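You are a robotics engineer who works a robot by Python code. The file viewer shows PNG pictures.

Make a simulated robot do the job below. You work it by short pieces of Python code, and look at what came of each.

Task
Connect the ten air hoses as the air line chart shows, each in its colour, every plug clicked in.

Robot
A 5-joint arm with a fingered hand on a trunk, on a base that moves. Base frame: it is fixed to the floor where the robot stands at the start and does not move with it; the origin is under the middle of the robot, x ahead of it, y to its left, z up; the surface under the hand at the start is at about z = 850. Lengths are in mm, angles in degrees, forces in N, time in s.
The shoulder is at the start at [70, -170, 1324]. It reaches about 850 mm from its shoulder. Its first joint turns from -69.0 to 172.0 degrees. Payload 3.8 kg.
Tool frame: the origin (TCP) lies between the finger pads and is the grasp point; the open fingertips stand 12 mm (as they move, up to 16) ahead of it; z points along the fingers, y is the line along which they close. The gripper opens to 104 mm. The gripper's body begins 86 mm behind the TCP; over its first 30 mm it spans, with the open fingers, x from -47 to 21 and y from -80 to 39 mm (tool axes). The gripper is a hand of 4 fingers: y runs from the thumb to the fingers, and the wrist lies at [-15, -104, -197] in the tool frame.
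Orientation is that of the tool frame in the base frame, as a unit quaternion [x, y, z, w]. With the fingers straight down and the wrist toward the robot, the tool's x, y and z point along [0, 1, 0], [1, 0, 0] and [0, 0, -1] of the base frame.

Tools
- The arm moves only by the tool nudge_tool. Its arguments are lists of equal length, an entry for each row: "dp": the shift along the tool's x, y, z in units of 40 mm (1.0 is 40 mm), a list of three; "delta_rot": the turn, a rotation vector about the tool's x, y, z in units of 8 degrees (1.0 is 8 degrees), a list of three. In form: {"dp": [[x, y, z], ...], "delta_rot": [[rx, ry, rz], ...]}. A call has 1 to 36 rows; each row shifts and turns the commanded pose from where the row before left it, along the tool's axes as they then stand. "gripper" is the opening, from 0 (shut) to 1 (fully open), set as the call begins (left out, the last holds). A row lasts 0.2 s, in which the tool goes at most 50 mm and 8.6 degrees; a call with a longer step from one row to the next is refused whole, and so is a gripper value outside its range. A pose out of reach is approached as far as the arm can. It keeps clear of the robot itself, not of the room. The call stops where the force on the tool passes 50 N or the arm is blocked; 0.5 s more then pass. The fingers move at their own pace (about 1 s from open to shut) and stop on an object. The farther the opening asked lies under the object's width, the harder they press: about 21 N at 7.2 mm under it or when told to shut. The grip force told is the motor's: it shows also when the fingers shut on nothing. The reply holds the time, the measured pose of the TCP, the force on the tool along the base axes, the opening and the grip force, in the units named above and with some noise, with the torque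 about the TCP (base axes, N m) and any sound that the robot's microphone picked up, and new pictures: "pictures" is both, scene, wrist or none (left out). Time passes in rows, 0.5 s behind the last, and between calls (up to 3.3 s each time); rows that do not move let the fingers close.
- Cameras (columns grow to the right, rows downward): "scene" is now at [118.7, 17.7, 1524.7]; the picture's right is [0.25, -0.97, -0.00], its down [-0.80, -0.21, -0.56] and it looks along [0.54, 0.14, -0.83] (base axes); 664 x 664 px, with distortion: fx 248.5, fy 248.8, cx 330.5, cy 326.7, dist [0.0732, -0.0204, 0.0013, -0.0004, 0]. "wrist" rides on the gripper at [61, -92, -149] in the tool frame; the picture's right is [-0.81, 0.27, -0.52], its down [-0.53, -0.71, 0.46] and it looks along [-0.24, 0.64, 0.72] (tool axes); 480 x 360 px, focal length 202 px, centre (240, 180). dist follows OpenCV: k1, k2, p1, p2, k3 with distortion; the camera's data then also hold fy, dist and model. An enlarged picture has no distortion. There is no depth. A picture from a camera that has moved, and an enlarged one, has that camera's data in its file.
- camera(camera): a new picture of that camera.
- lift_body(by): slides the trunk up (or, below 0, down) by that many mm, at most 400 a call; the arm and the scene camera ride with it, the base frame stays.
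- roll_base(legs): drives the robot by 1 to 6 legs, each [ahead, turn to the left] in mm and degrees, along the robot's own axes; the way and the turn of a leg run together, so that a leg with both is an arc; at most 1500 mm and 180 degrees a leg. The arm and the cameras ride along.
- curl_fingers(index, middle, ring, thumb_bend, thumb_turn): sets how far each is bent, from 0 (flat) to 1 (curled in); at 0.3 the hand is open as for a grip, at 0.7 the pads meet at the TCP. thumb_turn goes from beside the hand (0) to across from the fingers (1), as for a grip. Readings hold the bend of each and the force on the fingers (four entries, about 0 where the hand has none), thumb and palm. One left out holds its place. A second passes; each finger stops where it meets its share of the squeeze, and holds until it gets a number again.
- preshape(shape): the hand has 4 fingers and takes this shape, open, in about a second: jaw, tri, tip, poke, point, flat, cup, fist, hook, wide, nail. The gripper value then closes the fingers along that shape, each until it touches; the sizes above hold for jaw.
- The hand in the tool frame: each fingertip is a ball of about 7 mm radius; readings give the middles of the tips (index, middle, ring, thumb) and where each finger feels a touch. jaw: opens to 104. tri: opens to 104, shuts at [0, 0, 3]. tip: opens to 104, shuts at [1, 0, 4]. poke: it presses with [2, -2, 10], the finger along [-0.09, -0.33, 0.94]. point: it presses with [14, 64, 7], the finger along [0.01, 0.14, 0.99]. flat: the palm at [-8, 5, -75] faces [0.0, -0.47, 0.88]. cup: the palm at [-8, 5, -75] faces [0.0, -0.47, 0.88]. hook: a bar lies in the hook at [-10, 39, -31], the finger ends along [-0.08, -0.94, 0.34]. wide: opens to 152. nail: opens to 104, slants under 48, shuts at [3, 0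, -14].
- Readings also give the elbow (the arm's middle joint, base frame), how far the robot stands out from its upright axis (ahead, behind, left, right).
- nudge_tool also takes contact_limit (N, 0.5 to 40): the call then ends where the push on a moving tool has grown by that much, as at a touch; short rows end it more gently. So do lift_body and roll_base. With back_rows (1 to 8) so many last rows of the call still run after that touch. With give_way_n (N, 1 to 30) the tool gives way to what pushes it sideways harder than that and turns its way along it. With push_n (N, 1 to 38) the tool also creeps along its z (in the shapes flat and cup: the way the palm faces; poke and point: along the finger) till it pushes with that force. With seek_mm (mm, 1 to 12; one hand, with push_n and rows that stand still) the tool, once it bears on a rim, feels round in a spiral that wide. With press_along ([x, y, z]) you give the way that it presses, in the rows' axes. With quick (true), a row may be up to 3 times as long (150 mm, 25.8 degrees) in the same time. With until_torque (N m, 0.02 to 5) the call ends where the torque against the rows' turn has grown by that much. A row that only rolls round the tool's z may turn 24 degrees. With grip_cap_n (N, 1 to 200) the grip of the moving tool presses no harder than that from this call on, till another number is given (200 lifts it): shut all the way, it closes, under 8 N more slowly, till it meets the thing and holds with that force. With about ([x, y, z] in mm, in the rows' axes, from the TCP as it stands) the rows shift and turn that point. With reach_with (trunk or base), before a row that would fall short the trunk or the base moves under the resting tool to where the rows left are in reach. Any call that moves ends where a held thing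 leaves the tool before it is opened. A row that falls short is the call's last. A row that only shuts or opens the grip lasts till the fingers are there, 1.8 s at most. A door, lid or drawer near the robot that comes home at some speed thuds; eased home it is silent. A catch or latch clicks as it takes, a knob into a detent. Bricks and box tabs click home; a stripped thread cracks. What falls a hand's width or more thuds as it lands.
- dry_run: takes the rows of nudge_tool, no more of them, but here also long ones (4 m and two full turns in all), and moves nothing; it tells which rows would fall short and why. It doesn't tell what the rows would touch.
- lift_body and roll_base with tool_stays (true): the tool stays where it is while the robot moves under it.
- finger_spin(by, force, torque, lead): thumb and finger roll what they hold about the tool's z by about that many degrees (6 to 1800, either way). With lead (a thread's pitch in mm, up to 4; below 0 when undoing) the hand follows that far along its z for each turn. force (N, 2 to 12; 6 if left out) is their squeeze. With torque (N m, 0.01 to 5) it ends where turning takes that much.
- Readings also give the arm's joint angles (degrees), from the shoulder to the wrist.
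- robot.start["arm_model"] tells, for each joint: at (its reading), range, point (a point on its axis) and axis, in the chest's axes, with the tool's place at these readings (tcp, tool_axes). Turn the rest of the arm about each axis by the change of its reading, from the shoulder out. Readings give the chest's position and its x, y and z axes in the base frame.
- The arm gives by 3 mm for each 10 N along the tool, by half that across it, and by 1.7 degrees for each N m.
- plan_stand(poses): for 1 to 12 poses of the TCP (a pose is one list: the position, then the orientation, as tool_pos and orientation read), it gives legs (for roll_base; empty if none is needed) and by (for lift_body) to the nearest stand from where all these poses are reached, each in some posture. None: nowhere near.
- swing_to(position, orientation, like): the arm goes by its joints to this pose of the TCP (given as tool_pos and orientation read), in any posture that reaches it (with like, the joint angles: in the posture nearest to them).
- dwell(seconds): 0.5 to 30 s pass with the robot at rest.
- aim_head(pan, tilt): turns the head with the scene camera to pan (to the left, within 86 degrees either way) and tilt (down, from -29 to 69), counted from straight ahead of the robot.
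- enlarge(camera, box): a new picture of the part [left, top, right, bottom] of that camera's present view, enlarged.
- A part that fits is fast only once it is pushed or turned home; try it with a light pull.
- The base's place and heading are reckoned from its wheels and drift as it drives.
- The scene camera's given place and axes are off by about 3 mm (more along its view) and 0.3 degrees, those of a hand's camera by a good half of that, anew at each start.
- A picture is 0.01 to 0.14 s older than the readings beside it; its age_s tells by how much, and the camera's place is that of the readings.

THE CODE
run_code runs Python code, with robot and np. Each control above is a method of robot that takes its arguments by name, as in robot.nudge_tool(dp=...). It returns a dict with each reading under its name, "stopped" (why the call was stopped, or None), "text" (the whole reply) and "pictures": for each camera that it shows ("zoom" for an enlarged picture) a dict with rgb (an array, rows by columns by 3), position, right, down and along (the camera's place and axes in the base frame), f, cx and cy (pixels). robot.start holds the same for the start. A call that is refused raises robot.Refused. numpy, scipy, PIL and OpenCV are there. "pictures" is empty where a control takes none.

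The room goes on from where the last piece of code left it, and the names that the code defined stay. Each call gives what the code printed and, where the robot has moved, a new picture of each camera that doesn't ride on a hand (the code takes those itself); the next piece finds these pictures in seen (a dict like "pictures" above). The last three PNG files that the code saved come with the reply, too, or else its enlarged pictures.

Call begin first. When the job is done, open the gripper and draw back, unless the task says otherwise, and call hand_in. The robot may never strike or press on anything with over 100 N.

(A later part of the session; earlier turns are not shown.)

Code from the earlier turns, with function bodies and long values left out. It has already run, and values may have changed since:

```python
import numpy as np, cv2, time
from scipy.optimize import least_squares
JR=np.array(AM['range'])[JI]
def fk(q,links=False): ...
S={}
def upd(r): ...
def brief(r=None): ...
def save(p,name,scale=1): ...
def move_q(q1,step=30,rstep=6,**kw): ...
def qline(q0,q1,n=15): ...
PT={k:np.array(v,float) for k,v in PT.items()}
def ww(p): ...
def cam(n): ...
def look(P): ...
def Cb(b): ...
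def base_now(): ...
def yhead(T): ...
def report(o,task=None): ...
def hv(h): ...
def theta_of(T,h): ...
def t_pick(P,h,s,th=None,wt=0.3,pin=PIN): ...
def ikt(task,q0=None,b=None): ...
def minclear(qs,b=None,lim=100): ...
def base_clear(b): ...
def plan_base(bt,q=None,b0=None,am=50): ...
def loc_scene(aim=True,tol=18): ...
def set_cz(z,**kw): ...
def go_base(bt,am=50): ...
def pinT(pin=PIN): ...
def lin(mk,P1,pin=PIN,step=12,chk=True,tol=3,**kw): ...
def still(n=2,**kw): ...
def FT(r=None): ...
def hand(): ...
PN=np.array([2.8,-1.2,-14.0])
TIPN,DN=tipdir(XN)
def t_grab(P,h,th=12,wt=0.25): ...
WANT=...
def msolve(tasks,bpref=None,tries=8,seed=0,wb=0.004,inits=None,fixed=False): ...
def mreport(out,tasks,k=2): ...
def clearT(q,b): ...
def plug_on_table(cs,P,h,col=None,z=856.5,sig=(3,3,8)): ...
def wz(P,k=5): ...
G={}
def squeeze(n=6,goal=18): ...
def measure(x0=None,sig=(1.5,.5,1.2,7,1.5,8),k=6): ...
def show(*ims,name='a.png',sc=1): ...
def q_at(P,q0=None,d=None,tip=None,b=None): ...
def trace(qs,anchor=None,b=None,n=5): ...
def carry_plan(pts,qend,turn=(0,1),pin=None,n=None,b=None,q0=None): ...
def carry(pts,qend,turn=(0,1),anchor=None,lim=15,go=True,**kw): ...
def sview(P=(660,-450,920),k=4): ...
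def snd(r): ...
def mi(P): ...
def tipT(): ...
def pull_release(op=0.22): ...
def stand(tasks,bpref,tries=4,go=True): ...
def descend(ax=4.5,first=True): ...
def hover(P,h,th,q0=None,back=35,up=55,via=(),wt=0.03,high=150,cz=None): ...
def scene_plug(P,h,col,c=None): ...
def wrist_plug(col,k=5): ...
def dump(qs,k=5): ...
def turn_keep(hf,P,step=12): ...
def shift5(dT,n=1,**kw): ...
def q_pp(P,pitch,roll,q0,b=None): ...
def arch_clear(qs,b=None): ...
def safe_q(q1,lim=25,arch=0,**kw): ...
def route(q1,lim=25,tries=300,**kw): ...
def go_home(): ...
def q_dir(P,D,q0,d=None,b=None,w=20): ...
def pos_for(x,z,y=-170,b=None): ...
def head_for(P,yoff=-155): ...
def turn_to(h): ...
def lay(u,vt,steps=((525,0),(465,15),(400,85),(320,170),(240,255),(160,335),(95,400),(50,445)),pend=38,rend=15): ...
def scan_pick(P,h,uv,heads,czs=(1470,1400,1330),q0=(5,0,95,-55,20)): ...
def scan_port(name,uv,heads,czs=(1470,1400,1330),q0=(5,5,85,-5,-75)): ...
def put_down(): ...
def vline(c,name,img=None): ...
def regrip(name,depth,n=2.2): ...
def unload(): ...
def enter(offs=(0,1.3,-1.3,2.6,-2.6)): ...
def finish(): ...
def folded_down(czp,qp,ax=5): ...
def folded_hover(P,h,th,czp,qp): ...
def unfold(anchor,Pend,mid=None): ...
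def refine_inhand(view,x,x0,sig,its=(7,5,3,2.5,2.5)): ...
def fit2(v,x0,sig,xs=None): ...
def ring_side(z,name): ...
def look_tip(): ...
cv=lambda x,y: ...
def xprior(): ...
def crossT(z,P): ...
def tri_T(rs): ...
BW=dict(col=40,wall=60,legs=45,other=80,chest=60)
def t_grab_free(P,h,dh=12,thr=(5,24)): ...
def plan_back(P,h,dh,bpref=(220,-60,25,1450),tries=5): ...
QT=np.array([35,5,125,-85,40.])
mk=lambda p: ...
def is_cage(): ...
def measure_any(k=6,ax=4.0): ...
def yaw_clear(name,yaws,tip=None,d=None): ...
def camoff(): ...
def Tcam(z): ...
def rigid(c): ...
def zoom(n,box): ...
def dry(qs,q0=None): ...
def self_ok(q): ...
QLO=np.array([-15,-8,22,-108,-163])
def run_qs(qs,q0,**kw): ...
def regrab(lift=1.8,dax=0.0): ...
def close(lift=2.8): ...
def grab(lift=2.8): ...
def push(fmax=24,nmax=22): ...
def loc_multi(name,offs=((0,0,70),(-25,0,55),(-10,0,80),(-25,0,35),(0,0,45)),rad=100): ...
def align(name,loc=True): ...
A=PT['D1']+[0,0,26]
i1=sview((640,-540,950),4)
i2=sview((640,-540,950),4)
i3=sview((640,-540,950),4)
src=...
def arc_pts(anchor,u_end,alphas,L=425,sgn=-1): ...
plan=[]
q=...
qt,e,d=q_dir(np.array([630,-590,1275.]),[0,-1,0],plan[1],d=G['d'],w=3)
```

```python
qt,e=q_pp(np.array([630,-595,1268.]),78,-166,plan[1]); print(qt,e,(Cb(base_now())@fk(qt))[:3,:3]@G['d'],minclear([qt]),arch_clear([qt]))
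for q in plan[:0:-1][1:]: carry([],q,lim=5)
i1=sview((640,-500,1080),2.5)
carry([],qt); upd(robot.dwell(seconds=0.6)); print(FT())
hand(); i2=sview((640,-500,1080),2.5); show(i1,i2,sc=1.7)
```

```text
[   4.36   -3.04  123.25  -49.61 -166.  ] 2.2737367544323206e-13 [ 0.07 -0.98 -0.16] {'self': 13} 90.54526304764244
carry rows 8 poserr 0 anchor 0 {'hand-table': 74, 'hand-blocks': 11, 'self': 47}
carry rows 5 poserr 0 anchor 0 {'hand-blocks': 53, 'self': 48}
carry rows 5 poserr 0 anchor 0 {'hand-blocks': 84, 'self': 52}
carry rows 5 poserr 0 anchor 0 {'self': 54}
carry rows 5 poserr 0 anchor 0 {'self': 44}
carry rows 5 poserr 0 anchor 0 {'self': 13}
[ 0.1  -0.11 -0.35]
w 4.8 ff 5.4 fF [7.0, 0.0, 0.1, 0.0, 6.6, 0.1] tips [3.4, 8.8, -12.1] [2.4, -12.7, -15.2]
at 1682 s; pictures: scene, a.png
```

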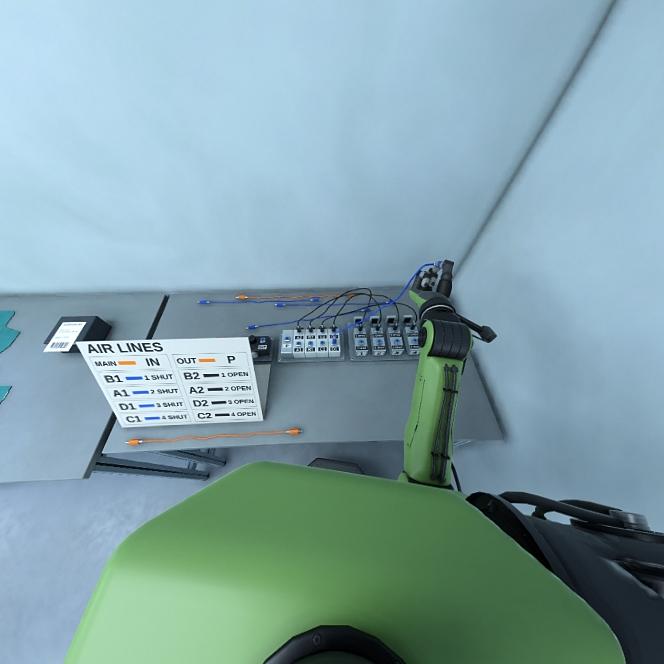

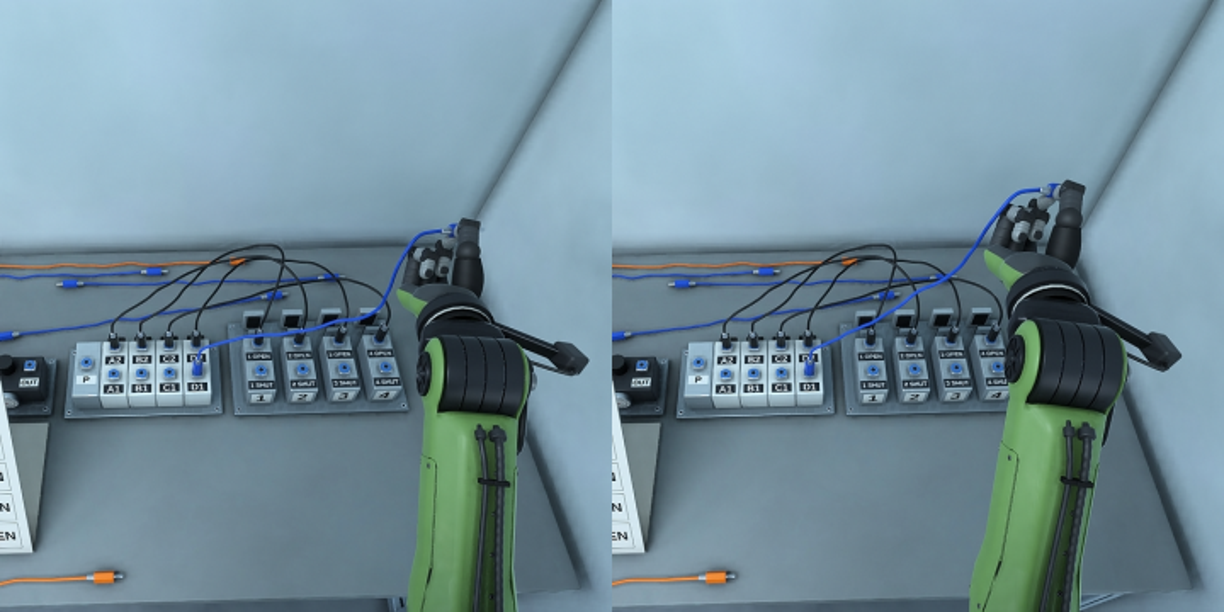

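```python
ims=[]
for i,q in enumerate(plan[1:]):
    carry([],q,lim=5)
    if i in (2,4,5): ims.append(sview((640,-500,980),3.5))
hand(); show(*ims,cam('wrist'),sc=1.2)
```

```text
carry rows 5 poserr 0 anchor 0 {'self': 20}
carry rows 5 poserr 0 anchor 0 {'self': 47}
carry rows 5 poserr 0 anchor 0 {'self': 54}
carry rows 5 poserr 0 anchor 0 {'hand-blocks': 77, 'self': 53}
carry rows 5 poserr 0 anchor 0 {'hand-blocks': 48, 'self': 47}
carry rows 5 poserr 0 anchor 0 {'hand-table': 75, 'hand-blocks': 26, 'self': 39}
w 4.8 ff 4.8 fF [6.8, 0.0, 0.0, 0.0, 6.6, 0.1] tips [3.4, 8.8, -12.1] [2.4, -12.7, -15.2]
at 1691 s; pictures: scene, a.png
```

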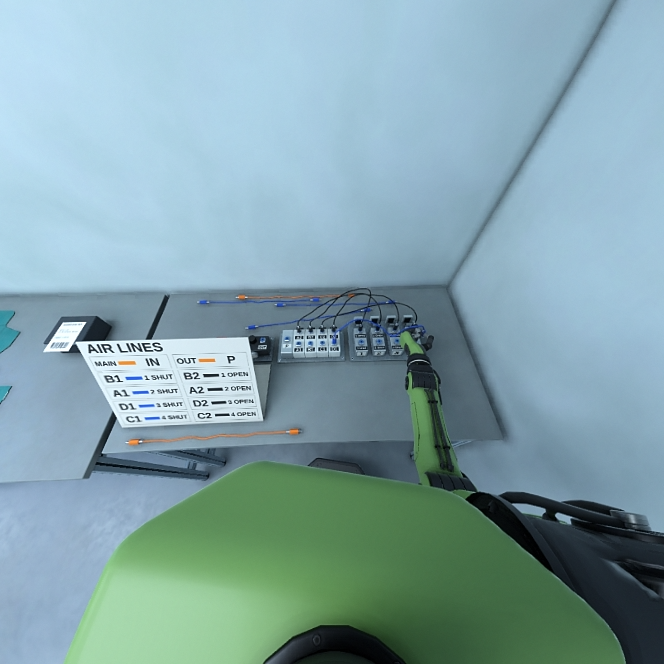

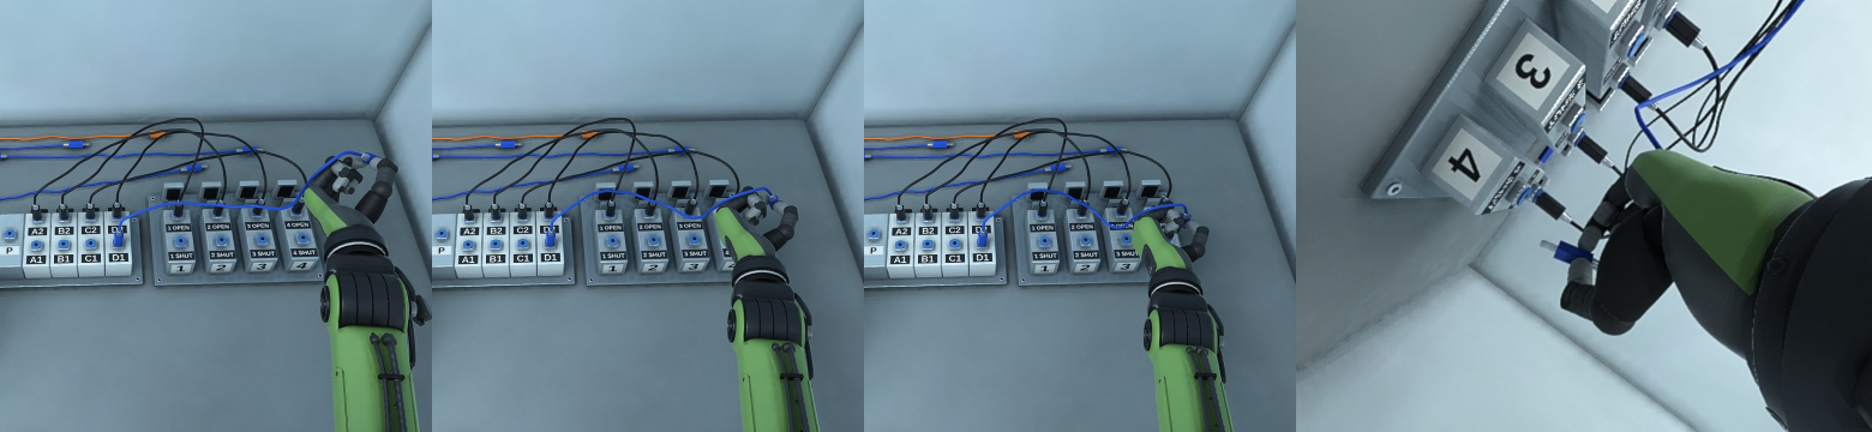

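```python
ims=[]
for P_ in ([648,-625,928],[648,-600,925],[643,-579,925]):
    lin(mi,P_,pin=G['tip'],step=6); ims.append(sview((640,-500,960),4.5))
hand(); show(*ims,cam('wrist'),sc=1.2)
```

```text
w 4.8 ff 5.8 fF [6.8, 0.1, 0.0, 0.1, 6.6, 0.1] tips [3.4, 8.8, -12.1] [2.4, -12.7, -15.2]
at 1696 s; pictures: scene, a.png
```

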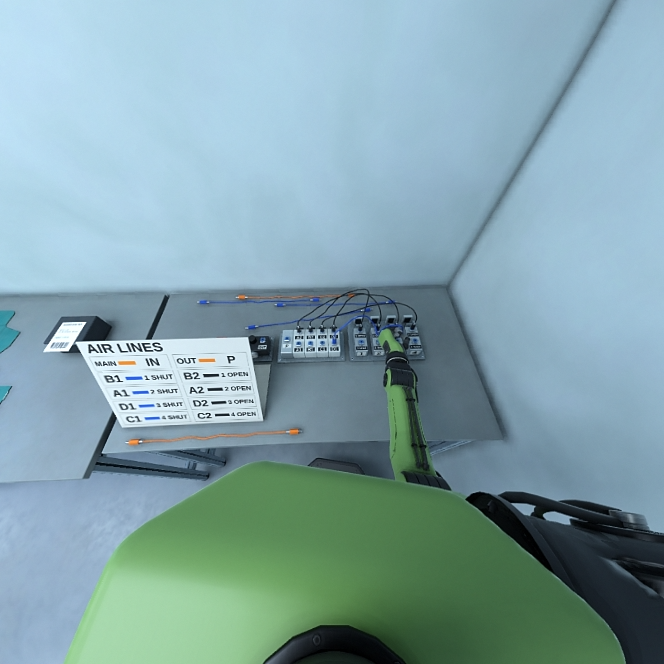

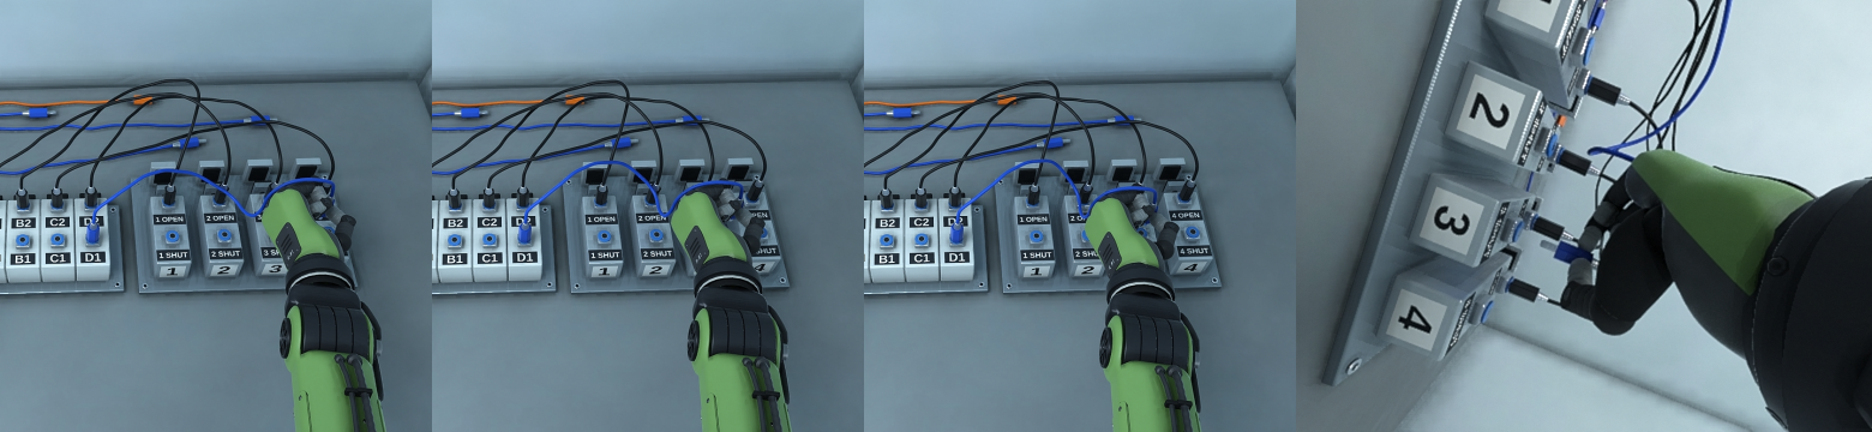

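```python
G['port']='3S'; lin(mi,PT['3S']+[0,0,14],pin=G['tip'],step=6); still(2); im=measure_any(ax=6.6)
lin(mi,PT['3S']+[0,0,7],pin=G['tip'],step=6); still(2)
i2,i3=finish(); show(im,i2,i3,sview((640,-500,960),4.5))
```

```text
inhand [ 6.69 -0.25  3.57 14.96 -0.45 -1.2 ] score 0.50 [0.5, 0.47, 0.49] cage True [[2.0, 5.4, -7.8], [3.3, -7.8, -9.0]]
  side -0.0 depth 0.7 z 9.0 ring True sc 0.48 n 3.6 th 15 tilt 0.4
  side 0.6 depth 1.9 z -0.3 ring True sc 0.47 n 3.6 th 15 tilt 0.4
  side 0.4 depth -1.4 z 2.2 ring True sc 0.48 n 3.8 th 15 tilt 0.5
probe 0 depth -3.1 [0.28 0.31 3.32]
  side -0.2 depth -2.1 z 2.2 ring True sc 0.45 n 4.2 th 15 tilt 0.3
probe 1.3 depth -3.5 [-0.31 -0.29  4.49]
  side -0.1 depth -1.6 z 3.2 ring True sc 0.49 n 5.0 th 15 tilt 0.3
  side 0.2 depth 0.9 z 2.0 ring True sc 0.48 n 5.1 th 15 tilt 0.1
probe -1.3 depth -6.1 [ 0.52 -0.03  1.84]
['heard: snap']
-7.5:2(-1,-1) -8.5:4(-1,-1) -8.9:6(-1,-1) -11.4:9(-1,-1) -12.7:10(-1,-1) -13.2:10(0,-1) -15.2:8(0,0) grip 3.7 20.9 [[1.1, 4.8, -8.3], None, None, [-1.1, -8.5, -9.0]]
pull [-0.11 -0.53 -3.95] rose -1.4 []
away [ 0.57 -0.46 -0.8 ]
at 1736 s; pictures: scene, a.png
```

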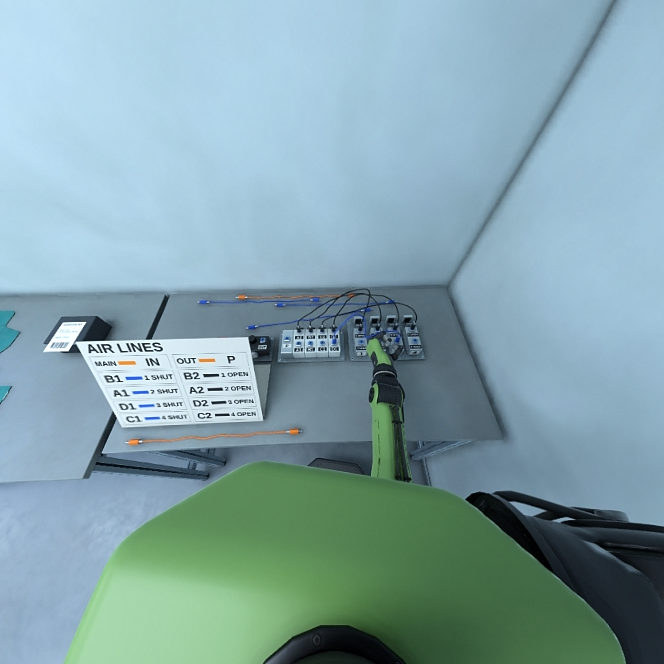

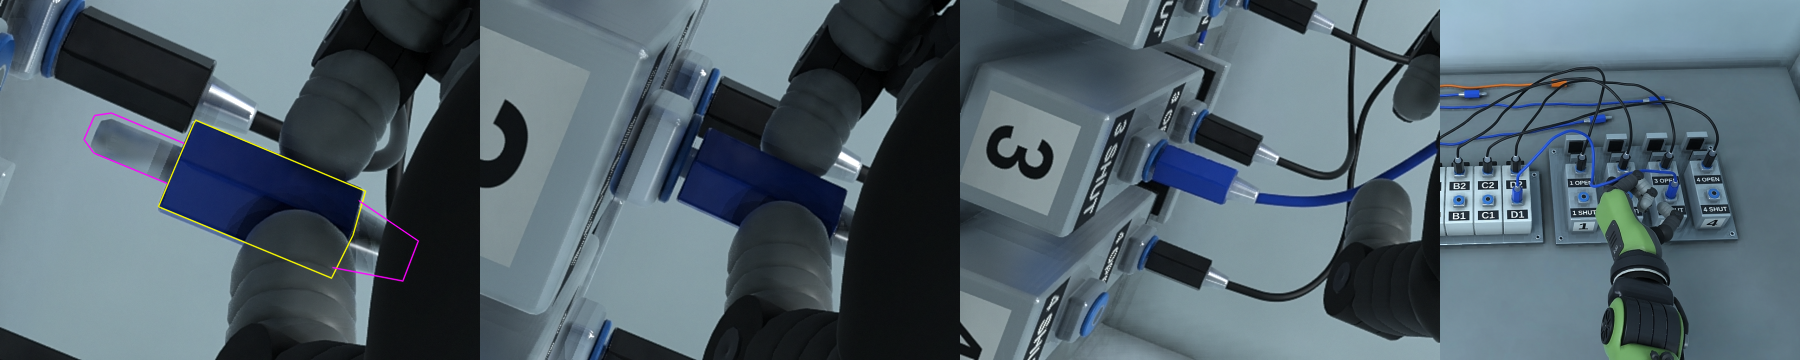

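```python
print(tipT(),S['q']); ims=[]
for P_ in ([630,-535,990],[645,-525,1040]):
    r=lin(mi,P_,pin=G['tip'],step=8,contact_limit=3); print(r['stopped'],FT(),S['q']); ims.append(sview((640,-480,1000),4))
show(*ims,cam('wrist'),sc=1.4)
```

```text
[ 598.67 -534.35  949.46] [ -6.4  -9.7  82.5   2.4 -90.2]
t 1738.1 p [784.9, -246.5, 1002.5] q [ -4.7 -10.2  85.4  -2.2 -90.7] F [0.2, -0.4, -0.1] w 23.0 ff 0.1 base [210.4, -263.7, 14.2] cz 1476.3 stop None
   >> out of reach, approached as far as the arm can: row 5 (row 5: the arm would meet the robot's body; short by 7.0 mm and 0.0 degrees) | joints allow a turn about the tool's z of: [10.0, 0.0]
Traceback (most recent call last):
  File "code214", line 3, in <module>
    r=lin(mi,P_,pin=G['tip'],step=8,contact_limit=3); print(r['stopped'],FT(),S['q']); ims.append(sview((640,-480,1000),4))
RuntimeError: move fell short by 23
at 1738 s; pictures: scene
```

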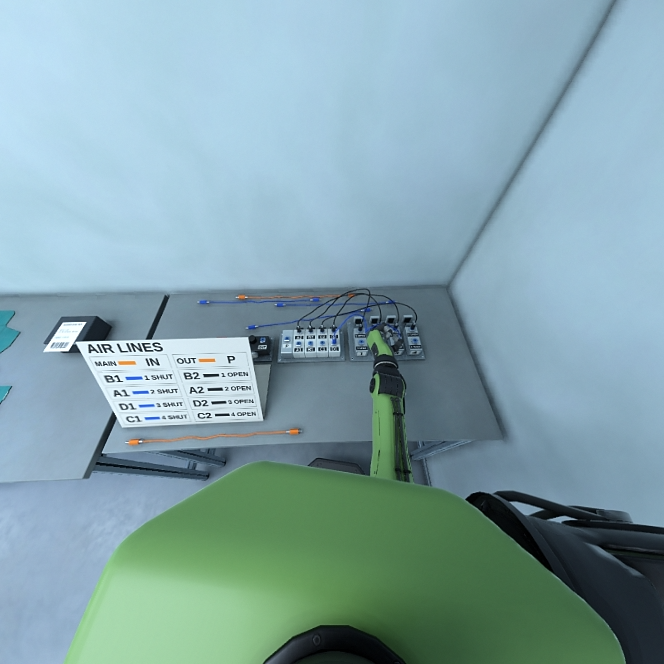

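```python
turn_to(base_now()[2]+6); print(tipT(),S['q']); ims=[sview((640,-480,1000),4)]
for P_ in ([650,-500,1010],[655,-495,1060]):
    r=lin(mi,P_,pin=G['tip'],step=8,contact_limit=3); print(r['stopped'],FT(),S['q']); ims.append(sview((640,-480,1000),4))
show(*ims,cam('wrist'),sc=1.2)
```

```text
[ 633.57 -480.22  970.97] [ -4.8 -10.2  85.4  -2.1 -90.8]
None [-0.22 -0.78  0.7 ] [ -3.2  -8.2  92.3 -10.7 -88.7]
None [-0.36  0.69 -0.3 ] [ -2.9  -9.9 101.9 -20.5 -90.4]
at 1744 s; pictures: scene, a.png
```

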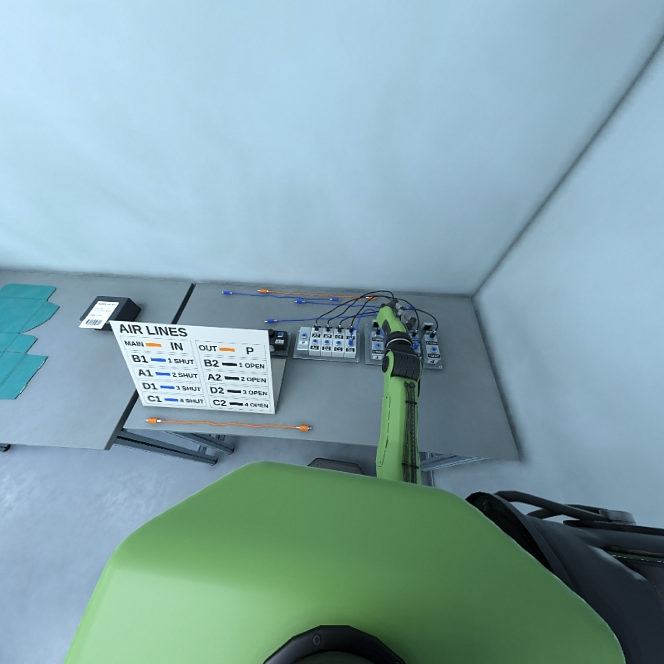

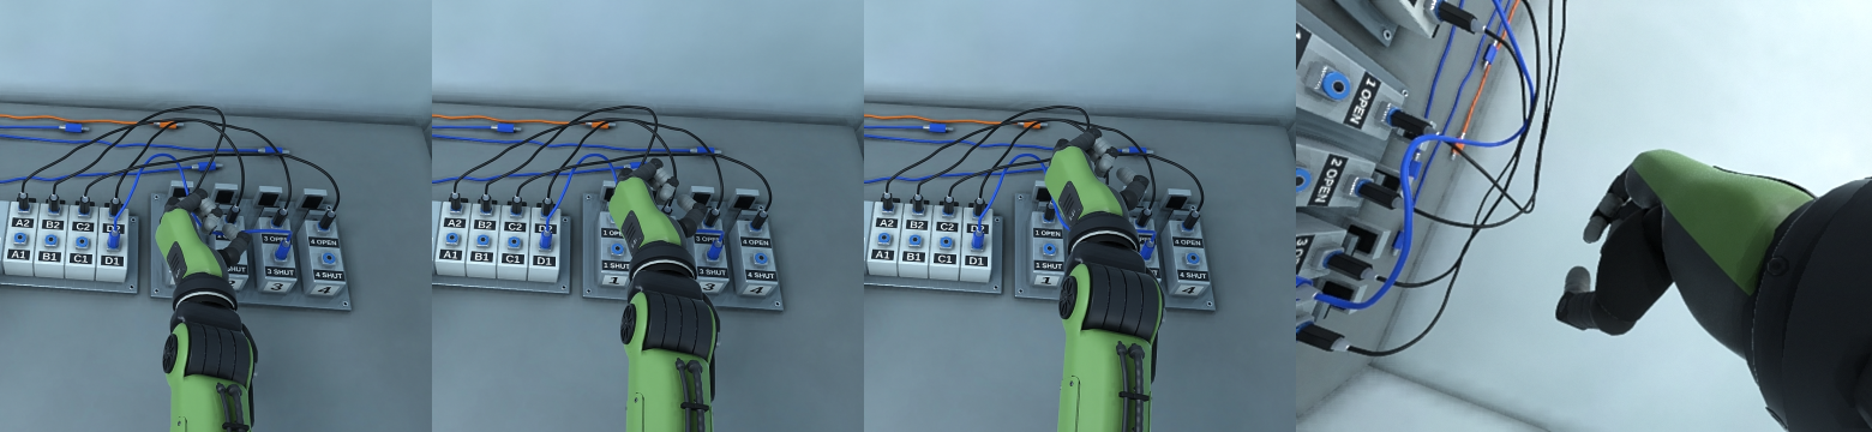

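```python
lin(mi,[610,-510,1075],pin=G['tip']); go_home(); route(QT); c=look(ww([700,-350,900]))
save(sview((680,-430,960),3.2),'a.png',1.4)
ARCH=[([690,-650,900],[860,-225,1135]),([630,-590,900],[700,-345,1070])]
o=plan_back((877,178),90,10,bpref=(169,-320,72,1250),tries=5)
```

```text
theta 5
cost 2.6 b [ 179.   -4.   60. 1473.] q [ 28.  27.  22. -23.  49.] yh 5 err 0.3 {'hand-table': 0, 'arm-chart': 44, 'hand-wall': 16} {'col': 40, 'legs': 45}

cost 2.6 b [ 173.   -7.   64. 1473.] q [ 25.  30.  22. -24.  58.] yh 1 err 0.3 {'hand-table': 0, 'arm-chart': 44, 'hand-wall': 16} {'col': 40}
at 1753 s; pictures: scene, a.png
```

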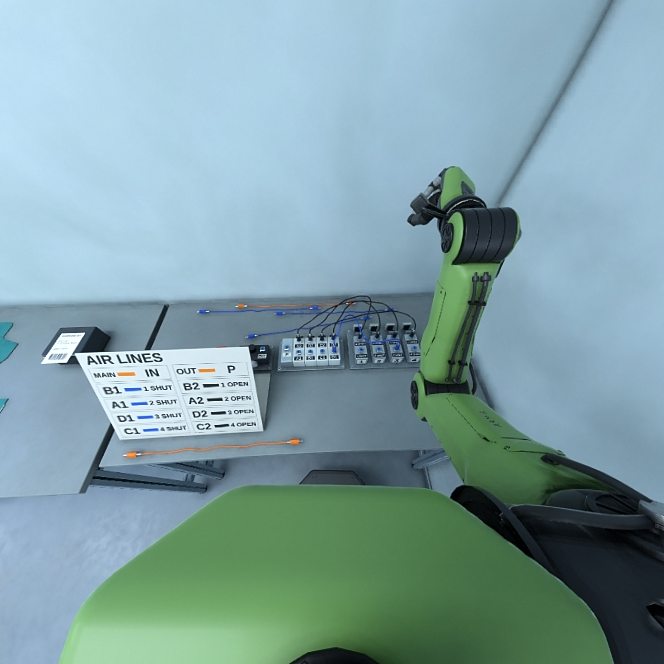

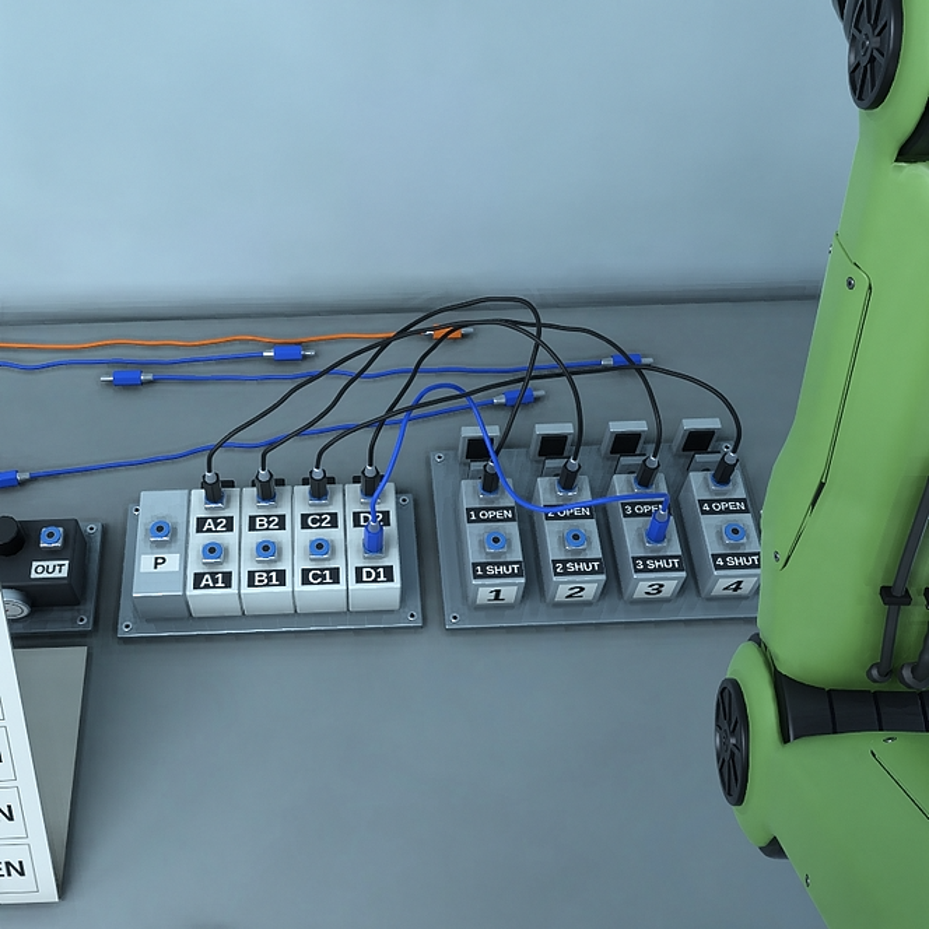

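```python
src='''
def lsolve(task,b0,q0,want=None,wb=0.002,arch=None):
    W=dict(WANT); W.update(want or {}); b0=np.array(b0,float)
    lo=np.r_[-200,-540,-100,1100,JR[:,0]]; hi=np.r_[330,200,120,1480,JR[:,1]]
    def f(x):
        b,q=x[:4],x[4:]; c,T=clearT(q,b); bc=base_clear(b)
        return np.r_[task(T)*3,[max(0,W[k]-c[k])*.4 for k in W],[max(0,BW[k]-bc[k])*.5 for k in BW],np.maximum(0,QLO-q),np.maximum(0,q-QHI2),(b-b0)*wb*np.array([1,1,4,1]),0 if arch is None else .3*max(0,arch-arch_clear([q],b))]
    s=least_squares(f,np.clip(np.r_[b0,q0],lo+.01,hi-.01),bounds=(lo,hi),x_scale=np.r_[8,8,1,8,np.ones(5)],max_nfev=120)
    b,q=s.x[:4],s.x[4:]; T=Cb(b)@fk(q); print('theta %.0f arch %.0f'%(theta_of(T,yhead(T)+90),arch_clear([q],b)),end=' '); report((s.cost,b,q),task); return b,q
QHI2=np.array([150,60,130,108,100])
'''
open('lib40.py','w').write(src); exec(src)
for P_ in ((877,178),(855,-138),(901,27),(748,-38)):
    print(P_)
    for b0,q0 in (((165,-370,72,1220),(35,28,55,-55,70)),((165,-430,65,1200),(45,20,45,-50,60)),((200,-300,45,1300),(30,10,60,-55,35))):
        lsolve(t_grab_free(P_,97 if P_[0]==748 else 90,10,thr=(12,24)),b0,q0,arch=15)
```

```text
(877, 178)
theta 25 arch 64 cost 298.3 b [ 209. -286.   56. 1218.] q [ 48.  12.  47. -51.  48.] yh 10 err 1.9 {'hand-table': -1, 'arm-blocks': 45, 'arm-chart': -4, 'hand-wall': 16} {'col': 16, 'chest': 48}
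theta 25 arch 64 cost 298.3 b [ 209. -286.   56. 1218.] q [ 48.  12.  47. -51.  48.] yh 10 err 1.9 {'hand-table': -1, 'arm-blocks': 45, 'arm-chart': -4, 'hand-wall': 16} {'col': 16, 'chest': 48}
theta 25 arch 64 cost 298.3 b [ 209. -286.   56. 1218.] q [ 48.  12.  47. -51.  48.] yh 10 err 1.9 {'hand-table': -1, 'arm-blocks': 45, 'arm-chart': -4, 'hand-wall': 16} {'col': 16, 'chest': 48}
(855, -138)
theta 12 arch -6 cost 23.9 b [  77. -134.   20. 1280.] q [ 46.  10.  43. -50.  30.] yh -10 err 0.6 {'hand-table': -1, 'arm-blocks': 51, 'arm-chart': 41} {}
theta 14 arch -42 cost 147.2 b [  87. -436.   56. 1255.] q [ 43.  26.  45. -56.  52.] yh -3 err 0.7 {'hand-table': 0, 'arm-blocks': 39} {}
theta 12 arch -41 cost 143.8 b [ 149. -304.   39. 1314.] q [ 29.  14.  65. -57.  39.] yh 1 err 0.9 {'hand-table': -1, 'arm-blocks': 38} {}
(901, 27)
theta 24 arch 15 cost 55.6 b [ 150. -368.   67. 1230.] q [ 41.  31.  48. -56.  72.] yh -10 err 0.6 {'hand-table': 0, 'arm-blocks': 50, 'hand-wall': -6} {'chest': 60}
theta 24 arch 16 cost 55.6 b [ 147. -394.   71. 1229.] q [ 43.  34.  42. -53.  73.] yh -10 err 0.6 {'hand-table': 0, 'hand-wall': -6} {'chest': 60}
theta 12 arch 16 cost 59.8 b [ 196. -284.   49. 1292.] q [ 40.  15.  51. -54.  37.] yh 10 err 0.6 {'hand-table': 0, 'arm-chart': 48, 'hand-wall': -7} {'col': 40}
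(748, -38)
theta 24 arch 28 cost 18.5 b [ 149. -415.   57. 1248.] q [ 24.  15.  84. -67.  57.] yh 7 err 0.3 {'arm-table': 48, 'hand-table': 0, 'arm-blocks': 45, 'hand-blocks': -11} {}
theta 24 arch 29 cost 18.5 b [ 109. -457.   57. 1224.] q [ 35.  15.  69. -64.  54.] yh 7 err 0.3 {'hand-table': 0, 'arm-blocks': 50, 'hand-blocks': -11} {'chest': 60}
theta 24 arch 33 cost 18.5 b [ 194. -299.   45. 1302.] q [ 10.   8.  95. -62.  48.] yh 7 err 0.3 {'hand-table': 0, 'arm-blocks': 53, 'hand-blocks': -11} {}
at 1753 s; pictures: none, as the robot has not moved
```

```python
tk=t_grab_free((877,178),90,6,thr=(8,24))
for b0 in ((176,-5,62,1473),(160,-80,70,1473),(200,0,50,1473)):
    b,q=lsolve(tk,b0,(26,28,22,-23,52))
bt=np.array([173,-12,64.]); print(base_clear(np.r_[bt,1478])); print(plan_base(bt))
```

```text
theta 8 arch 239 cost 1.7 b [ 177.   -2.   61. 1475.] q [ 26.  28.  22. -22.  57.] yh 1 err 0.3 {'hand-table': 0, 'arm-chart': 44, 'hand-wall': 16} {'col': 40, 'legs': 45}
theta 8 arch 239 cost 1.7 b [ 177.   -2.   61. 1475.] q [ 26.  28.  22. -22.  57.] yh 1 err 0.3 {'hand-table': 0, 'arm-chart': 44, 'hand-wall': 16} {'col': 40, 'legs': 45}
theta 8 arch 239 cost 1.7 b [ 177.   -2.   61. 1475.] q [ 26.  28.  22. -22.  57.] yh 1 err 0.3 {'hand-table': 0, 'arm-chart': 44, 'hand-wall': 16} {'col': 40, 'legs': 45}
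{'col': np.float64(40.23837095144859), 'wall': np.float64(536.0), 'legs': np.float64(55.315001173122596), 'other': np.float64(386.73524383369613), 'chest': np.float64(210.19782498027942)}
[[0, np.float64(77.82035344783367)], [np.float64(327.7887576088132), 0], [0, np.float64(-11.05740220527386)]]
at 1753 s; pictures: none, as the robot has not moved
```

```python
go_base(np.array([173,-10,62.5])); c=loc_scene(); print(base_now(),base_clear(base_now()))
c=look(ww([850,100,857])); P,h,im=scene_plug((877,178),90,'blue',c); show(im)
```

```text
legs [[0.0, 78.0], [330.0, 0.0], [0.0, -13.0]]
base [ 176.74   -8.46   62.32 1478.71]
frame: n 4 shift [ 1.03  0.69  0.   -0.04] rms 0.04
[ 174.36   -8.5    62.35 1479.11] {'col': np.float64(41.020016008475125), 'wall': np.float64(539.4983140789623), 'legs': np.float64(51.620366430138745), 'other': np.float64(389.29182680233714), 'chest': np.float64(207.47409039710476)}
scene plug [879.  178.3 856.5] 90.1 0.61
at 1763 s; pictures: scene, a.png
```

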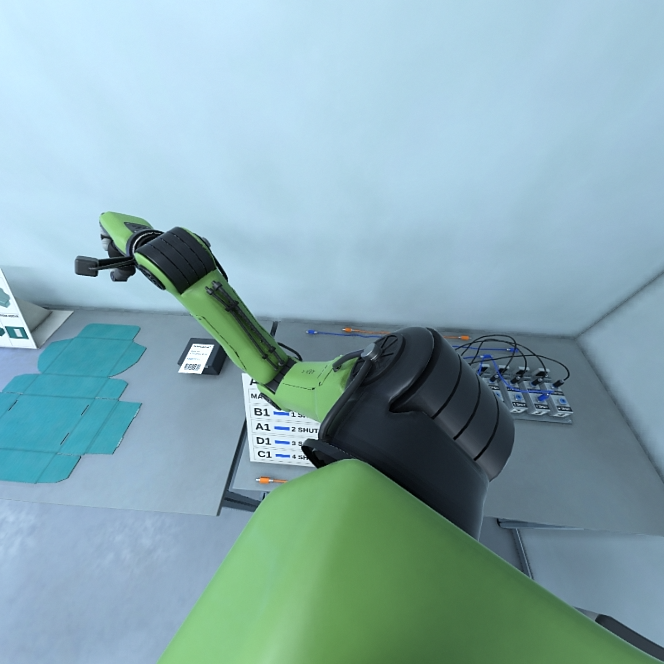

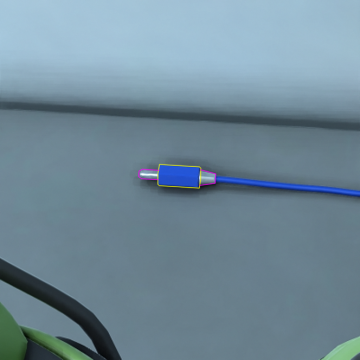

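```python
b=base_now(); G.update(P=np.array([P[0],P[1],856.5]),h=h,th=8)
for cz in (1479,1470):
  bb=b.copy(); bb[3]=cz
  for dz,bk,du in ((2,5,0),(10,5,0),(28,5,0),(55,30,0),(55,30,-15),(120,30,-15)):
    q,e=ikt(t_pick(G['P']-hv(h)*bk+[du,0,dz],h,1,8,wt=0.03,pin=PN),np.array([26,28,25,-22,57.]),bb); T=Cb(bb)@fk(q)
    print(cz,dz,q.round(0),'e %.1f th %.0f'%(e,np.degrees(np.arctan2(T[:3,2]@hv(h),-T[2,2]))),minclear([q],bb,lim=60))
```

```text
1479 2 [ 30.  29.  11. -13.  58.] e 1.5 th 10 {'hand-table': 0, 'arm-chart': 55, 'hand-wall': 15}
1479 10 [ 26.  29.  22. -23.  58.] e 0.0 th 7 {'hand-table': 8, 'arm-chart': 49, 'hand-wall': 14}
1479 28 [ 21.  30.  36. -34.  59.] e 0.1 th 5 {'hand-table': 26, 'arm-chart': 38, 'hand-wall': 14}
1479 55 [ 15.  33.  50. -47.  58.] e 0.3 th -2 {'hand-table': 52, 'arm-chart': 34, 'hand-wall': 14}
1479 55 [ 11.  33.  56. -49.  60.] e 0.3 th -1 {'hand-table': 52, 'arm-chart': 26, 'hand-wall': 29}
1479 120 [ 10.  36.  70. -68.  57.] e 0.5 th -8 {'arm-chart': 37, 'hand-wall': 29}
1470 2 [ 26.  29.  24. -24.  58.] e 0.0 th 7 {'hand-table': 0, 'arm-chart': 40, 'hand-wall': 14}
1470 10 [ 23.  30.  30. -29.  58.] e 0.1 th 6 {'hand-table': 8, 'arm-chart': 33, 'hand-wall': 14}
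1470 28 [ 19.  31.  40. -38.  59.] e 0.1 th 4 {'hand-table': 26, 'arm-chart': 27, 'hand-wall': 14}
1470 55 [ 14.  33.  53. -50.  58.] e 0.3 th -3 {'hand-table': 52, 'arm-chart': 26, 'hand-wall': 14}
1470 55 [ 11.  33.  58. -52.  60.] e 0.3 th -2 {'hand-table': 52, 'arm-chart': 19, 'hand-wall': 29}
1470 120 [ 11.  36.  71. -70.  56.] e 0.5 th -9 {'arm-chart': 31, 'hand-wall': 29}
at 1763 s; pictures: none, as the robot has not moved
```

```python
mk=lambda p:t_pick(p,h,1,8,wt=0.03,pin=PN)
qh,e=ikt(mk(G['P']-hv(h)*30+[-25,0,170]),np.array([10,36,70,-68,57.])); route(qh,lim=22,gripper=0.25)
lin(mk,G['P']-hv(h)*32+[-8,0,55],pin=PN,contact_limit=5); brief(); still(2)
im=wrist_plug('blue'); show(im,cam('wrist'))
```

```text
t 1773.4 p [746.9, 480.6, 897.2] q [ 12.9  32.9  53.1 -48.9  59. ] F [-0.4, 0.5, -0.6] w 25.3 ff 0.1 base [168.2, 71.5, 85.3] cz 1479.2 stop None
   >> joints allow a turn about the tool's z of: [0.0, 0.0]
wrist plug [877.18 177.35 856.5 ] 89.9 0.58 moved [-1.82 -0.96  0.  ]
at 1774 s; pictures: scene, a.png
```

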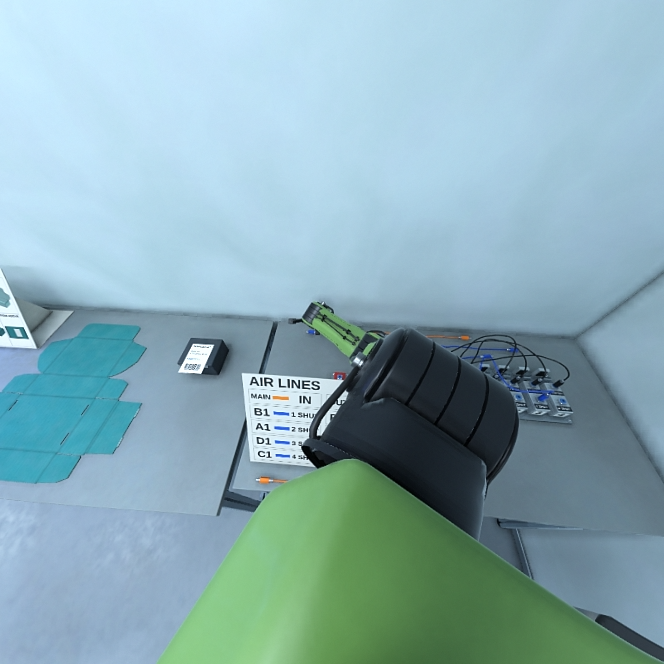

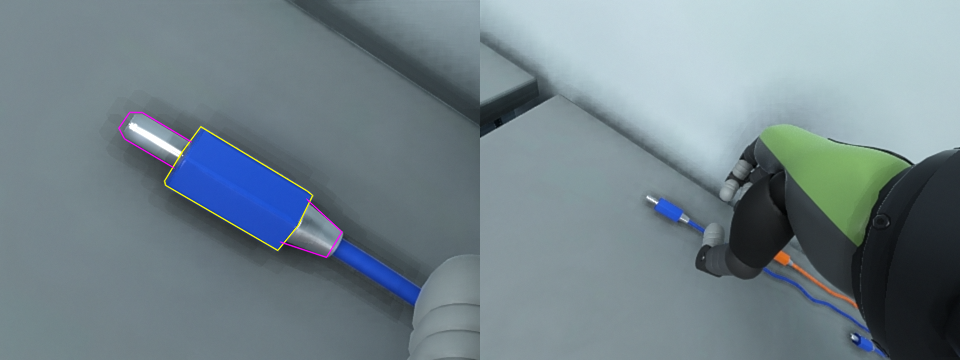

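```python
G['th']=8; Pg=G['P']-hv(G['h'])*4.5; mk=lambda p:t_pick(p,G['h'],1,8,wt=0.03,pin=PN)
lin(mk,Pg+[0,0,24],pin=PN,step=6,contact_limit=4); print(S['r']['stopped']); set_cz(S['C'][2,3]-12,contact_limit=4); print(S['r']['stopped'],S['q'],minclear([S['q']],lim=50))
descend(ax=4.5,first=False); im=grab(3.0); still(8,gripper=0.0,grip_cap_n=12); hand(); show(im,cam('wrist'))
```

```text
None
None [ 21.3  30.   33.8 -31.6  59. ] {'hand-table': 11, 'arm-chart': 29, 'hand-wall': 12}
above [-0.43  0.51  8.92] theta 6.2 y [1. 0. 0.] want [ 1. -0.  0.]
down [-1.24  1.26  0.15] [-0.03 -0.27  3.87] [0.6, 0.0, 0.0, 0.0, 3.8, 0.0] [[1.0, 20.9, -7.2], None, None, [-2.8, -23.5, -7.6]]
close at [-0.95  0.53  1.64] [ 0.02 -0.16  0.13]
w 8.8 ff 5.3 fF [5.3, 0.1, 0.0, 0.0, 4.4, 0.0] tips [4.0, 10.8, -14.5] [3.6, -13.4, -16.5]
w 6.4 ff 10.4 fF [9.9, 0.0, 0.1, 0.0, 10.1, 0.0] tips [3.3, 9.1, -13.2] [3.3, -13.2, -14.9]
inhand [ 4.47 -0.1   3.02 10.33  1.12 -1.33] score 0.48 [0.48, 0.48, 0.48] cage True [[1.9, 3.7, -10.4], [1.2, -8.6, -10.0]]
w 5.9 ff 12.3 fF [10.7, 0.1, 0.0, 0.0, 10.8, 0.0] tips [3.4, 9.9, -12.8] [1.9, -12.9, -15.0]
at 1792 s; pictures: scene, a.png
```

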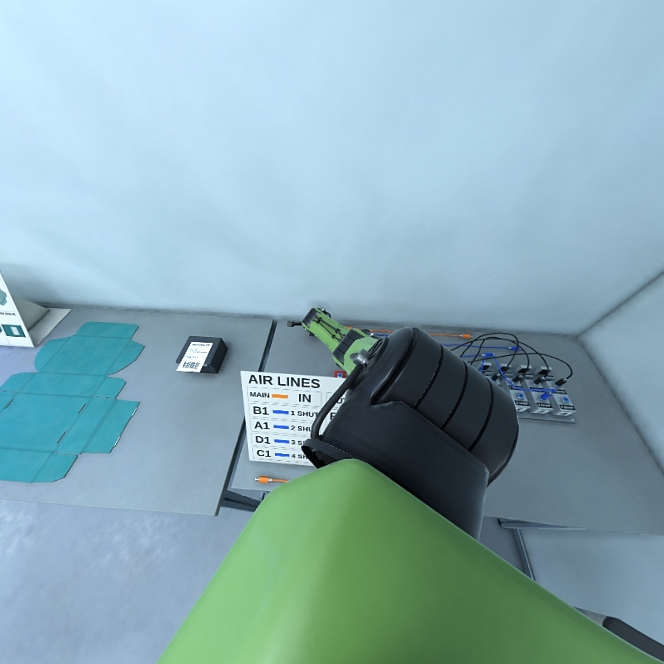

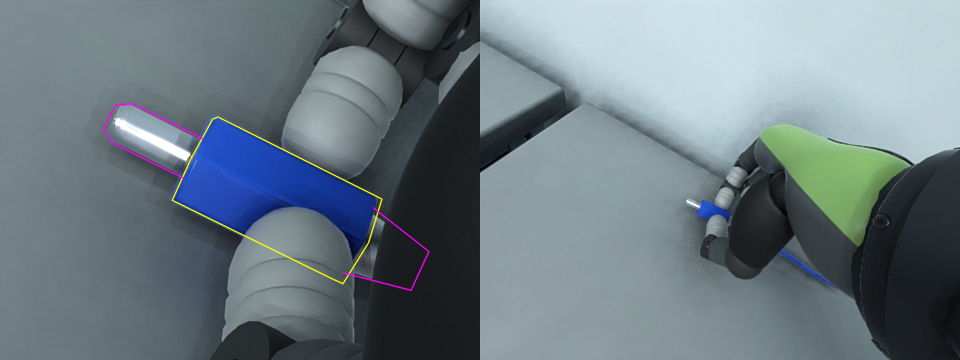

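```python
still(2,gripper=0.0,grip_cap_n=9); set_cz(1478)
lin(mk,[868,160,930],pin=PN); lin(mk,[864,140,1040],pin=PN); hand()
qmid,e,d=q_dir(np.array([866,110,1380.]),[0.2,0.45,0.87],np.array([10,60,110,-70,140.]),w=5); print(qmid,e,d)
qtop,e,d=q_dir(np.array([850,110,1680.]),[0,0,1],np.array([50,45,100,-70,125.]),w=5); print(qtop,e,d)
carry([],qmid); hand(); i1=cam('wrist'); carry([],qtop); hand(); upd(robot.dwell(seconds=1.5))
c=look(ww([800,50,1200])); show(i1,measure_any(ax=4.5))
```

```text
w 5.5 ff 8.5 fF [8.7, 0.0, 0.0, 0.1, 9.1, 0.0] tips [3.3, 9.2, -12.3] [1.9, -12.9, -15.0]
[ -14.38   87.46  125.4  -107.97  167.  ] 0.0 [0.35 0.48 0.81]
[ 38.59  80.87 124.14 -99.04 148.01] 0.0 [-0.  0.  1.]
carry rows 33 poserr 1 anchor 0 {'arm-chart': 57, 'hand-wall': 29}
w 5.5 ff 9.2 fF [8.8, 0.0, 0.0, 0.1, 8.8, 0.0] tips [3.3, 9.2, -12.3] [3.7, -13.2, -14.4]
carry rows 17 poserr 3 anchor 0 {'hand-wall': 61}
w 5.5 ff 9.2 fF [8.9, 0.1, 0.1, 0.0, 8.8, 0.0] tips [3.3, 9.2, -12.3] [3.7, -13.2, -14.4]
inhand [ 4.41 -0.16  3.12 11.18  1.1  -0.89] score 0.48 [0.48, 0.48, 0.47] cage True [[1.7, 5.0, -9.4], [2.1, -8.8, -9.0]]
at 1812 s; pictures: scene, a.png
```

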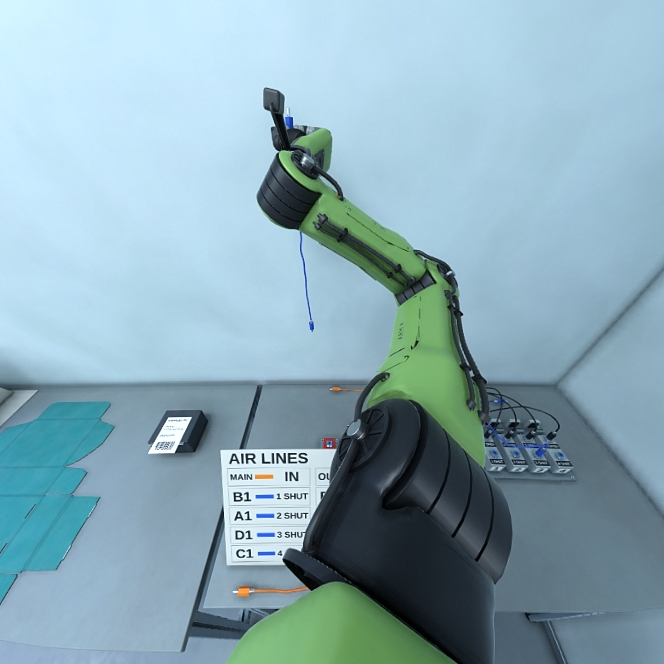

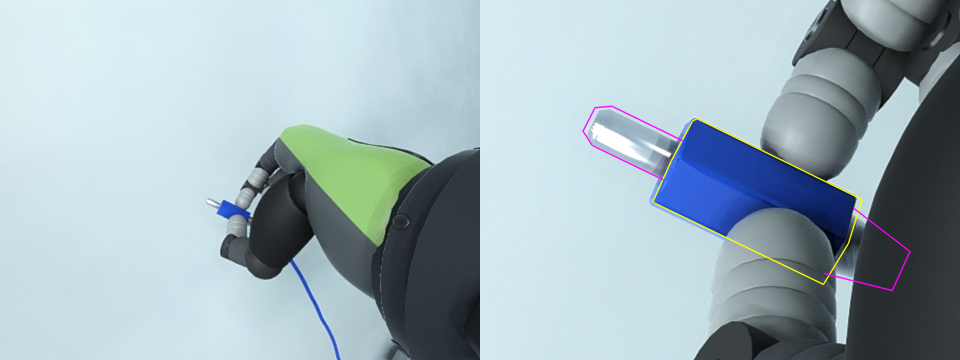

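```python
src='''
def frontal(z=1700):
    b=base_now(); Pf=(Cb(b)@np.array([590,-155,0,1]))[:3]; Pf[2]=z
    qf,e=q_pp(Pf,96,92,np.array([60,0,80,-45,92.])); carry([],qf); hand()
'''
open('lib41.py','w').write(src); exec(src)
frontal(); bt=np.array([-50,-340,-14.]); print(plan_base(bt)); go_base(bt); loc_scene(); print(base_now(),pinT(PN)); hand()
for X,H in ((0,600),(0,485),(60,466),(130,440),(200,395)):
    q,e=q_pp(np.array([425,-745+X,850.+H]),96-58*np.clip((470-H)/380,0,1),92-77*np.clip((470-H)/380,0,1),np.array([10,15,125,-40,92.])); print(X,H,q,e,minclear([q]),(Cb(base_now())@fk(q))[:3,:3]@DN)
save(sview((800,-200,860),2.5),'a.png')
```

```text
carry rows 62 poserr 134 anchor 0 {'hand-wall': 77}
Traceback (most recent call last):
  File "code224", line 7, in <module>
    frontal(); bt=np.array([-50,-340,-14.]); print(plan_base(bt)); go_base(bt); loc_scene(); print(base_now(),pinT(PN)); hand()
    ~~~~~~~^^
RuntimeError: carry not ok
at 1812 s; pictures: none, as the robot has not moved
```

```python
src='''
def frontal(z=1700):
    b=base_now(); Pf=(Cb(b)@np.array([590,-155,0,1]))[:3]; Pf[2]=z
    qf,e=q_pp(Pf,96,92,np.array([60,0,80,-45,92.])); qs=qline(S['q'],qf,12); Ts=[Cb(b)@fk(q) for q in qs]
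    zs=[(T[:3]@np.r_[PN,1])[2] for T in Ts]; up=[(T[:3,:3]@DN)[2] for T in Ts]; m=minclear(qs); print(qf,'zmin %.0f upmin %.2f'%(min(zs),min(up)),m)
    if min(zs)<1640 or min(up)<0.7 or any(v<30 for k,v in m.items() if k!='self'): raise RuntimeError('bad swing')
    move_q(qf,step=20,rstep=4); hand()
'''
open('lib41.py','w').write(src); exec(src)
frontal(); bt=np.array([-50,-340,-14.]); print(plan_base(bt)); go_base(bt); loc_scene(); print(base_now(),pinT(PN)); hand()
for X,H in ((0,600),(0,485),(60,466),(130,440),(200,395)):
    q,e=q_pp(np.array([425,-745+X,850.+H]),96-58*np.clip((470-H)/380,0,1),92-77*np.clip((470-H)/380,0,1),np.array([10,15,125,-40,92.])); print(X,H,q,e,minclear([q]),(Cb(base_now())@fk(q))[:3,:3]@DN)
save(sview((800,-200,860),2.5),'a.png')
```

```text
[ 67.27   1.86 120.81 -92.08  92.  ] zmin 1619 upmin 0.98 {'hand-wall': 69}
Traceback (most recent call last):
  File "code225", line 10, in <module>
    frontal(); bt=np.array([-50,-340,-14.]); print(plan_base(bt)); go_base(bt); loc_scene(); print(base_now(),pinT(PN)); hand()
    ~~~~~~~^^
RuntimeError: bad swing
at 1812 s; pictures: none, as the robot has not moved
```

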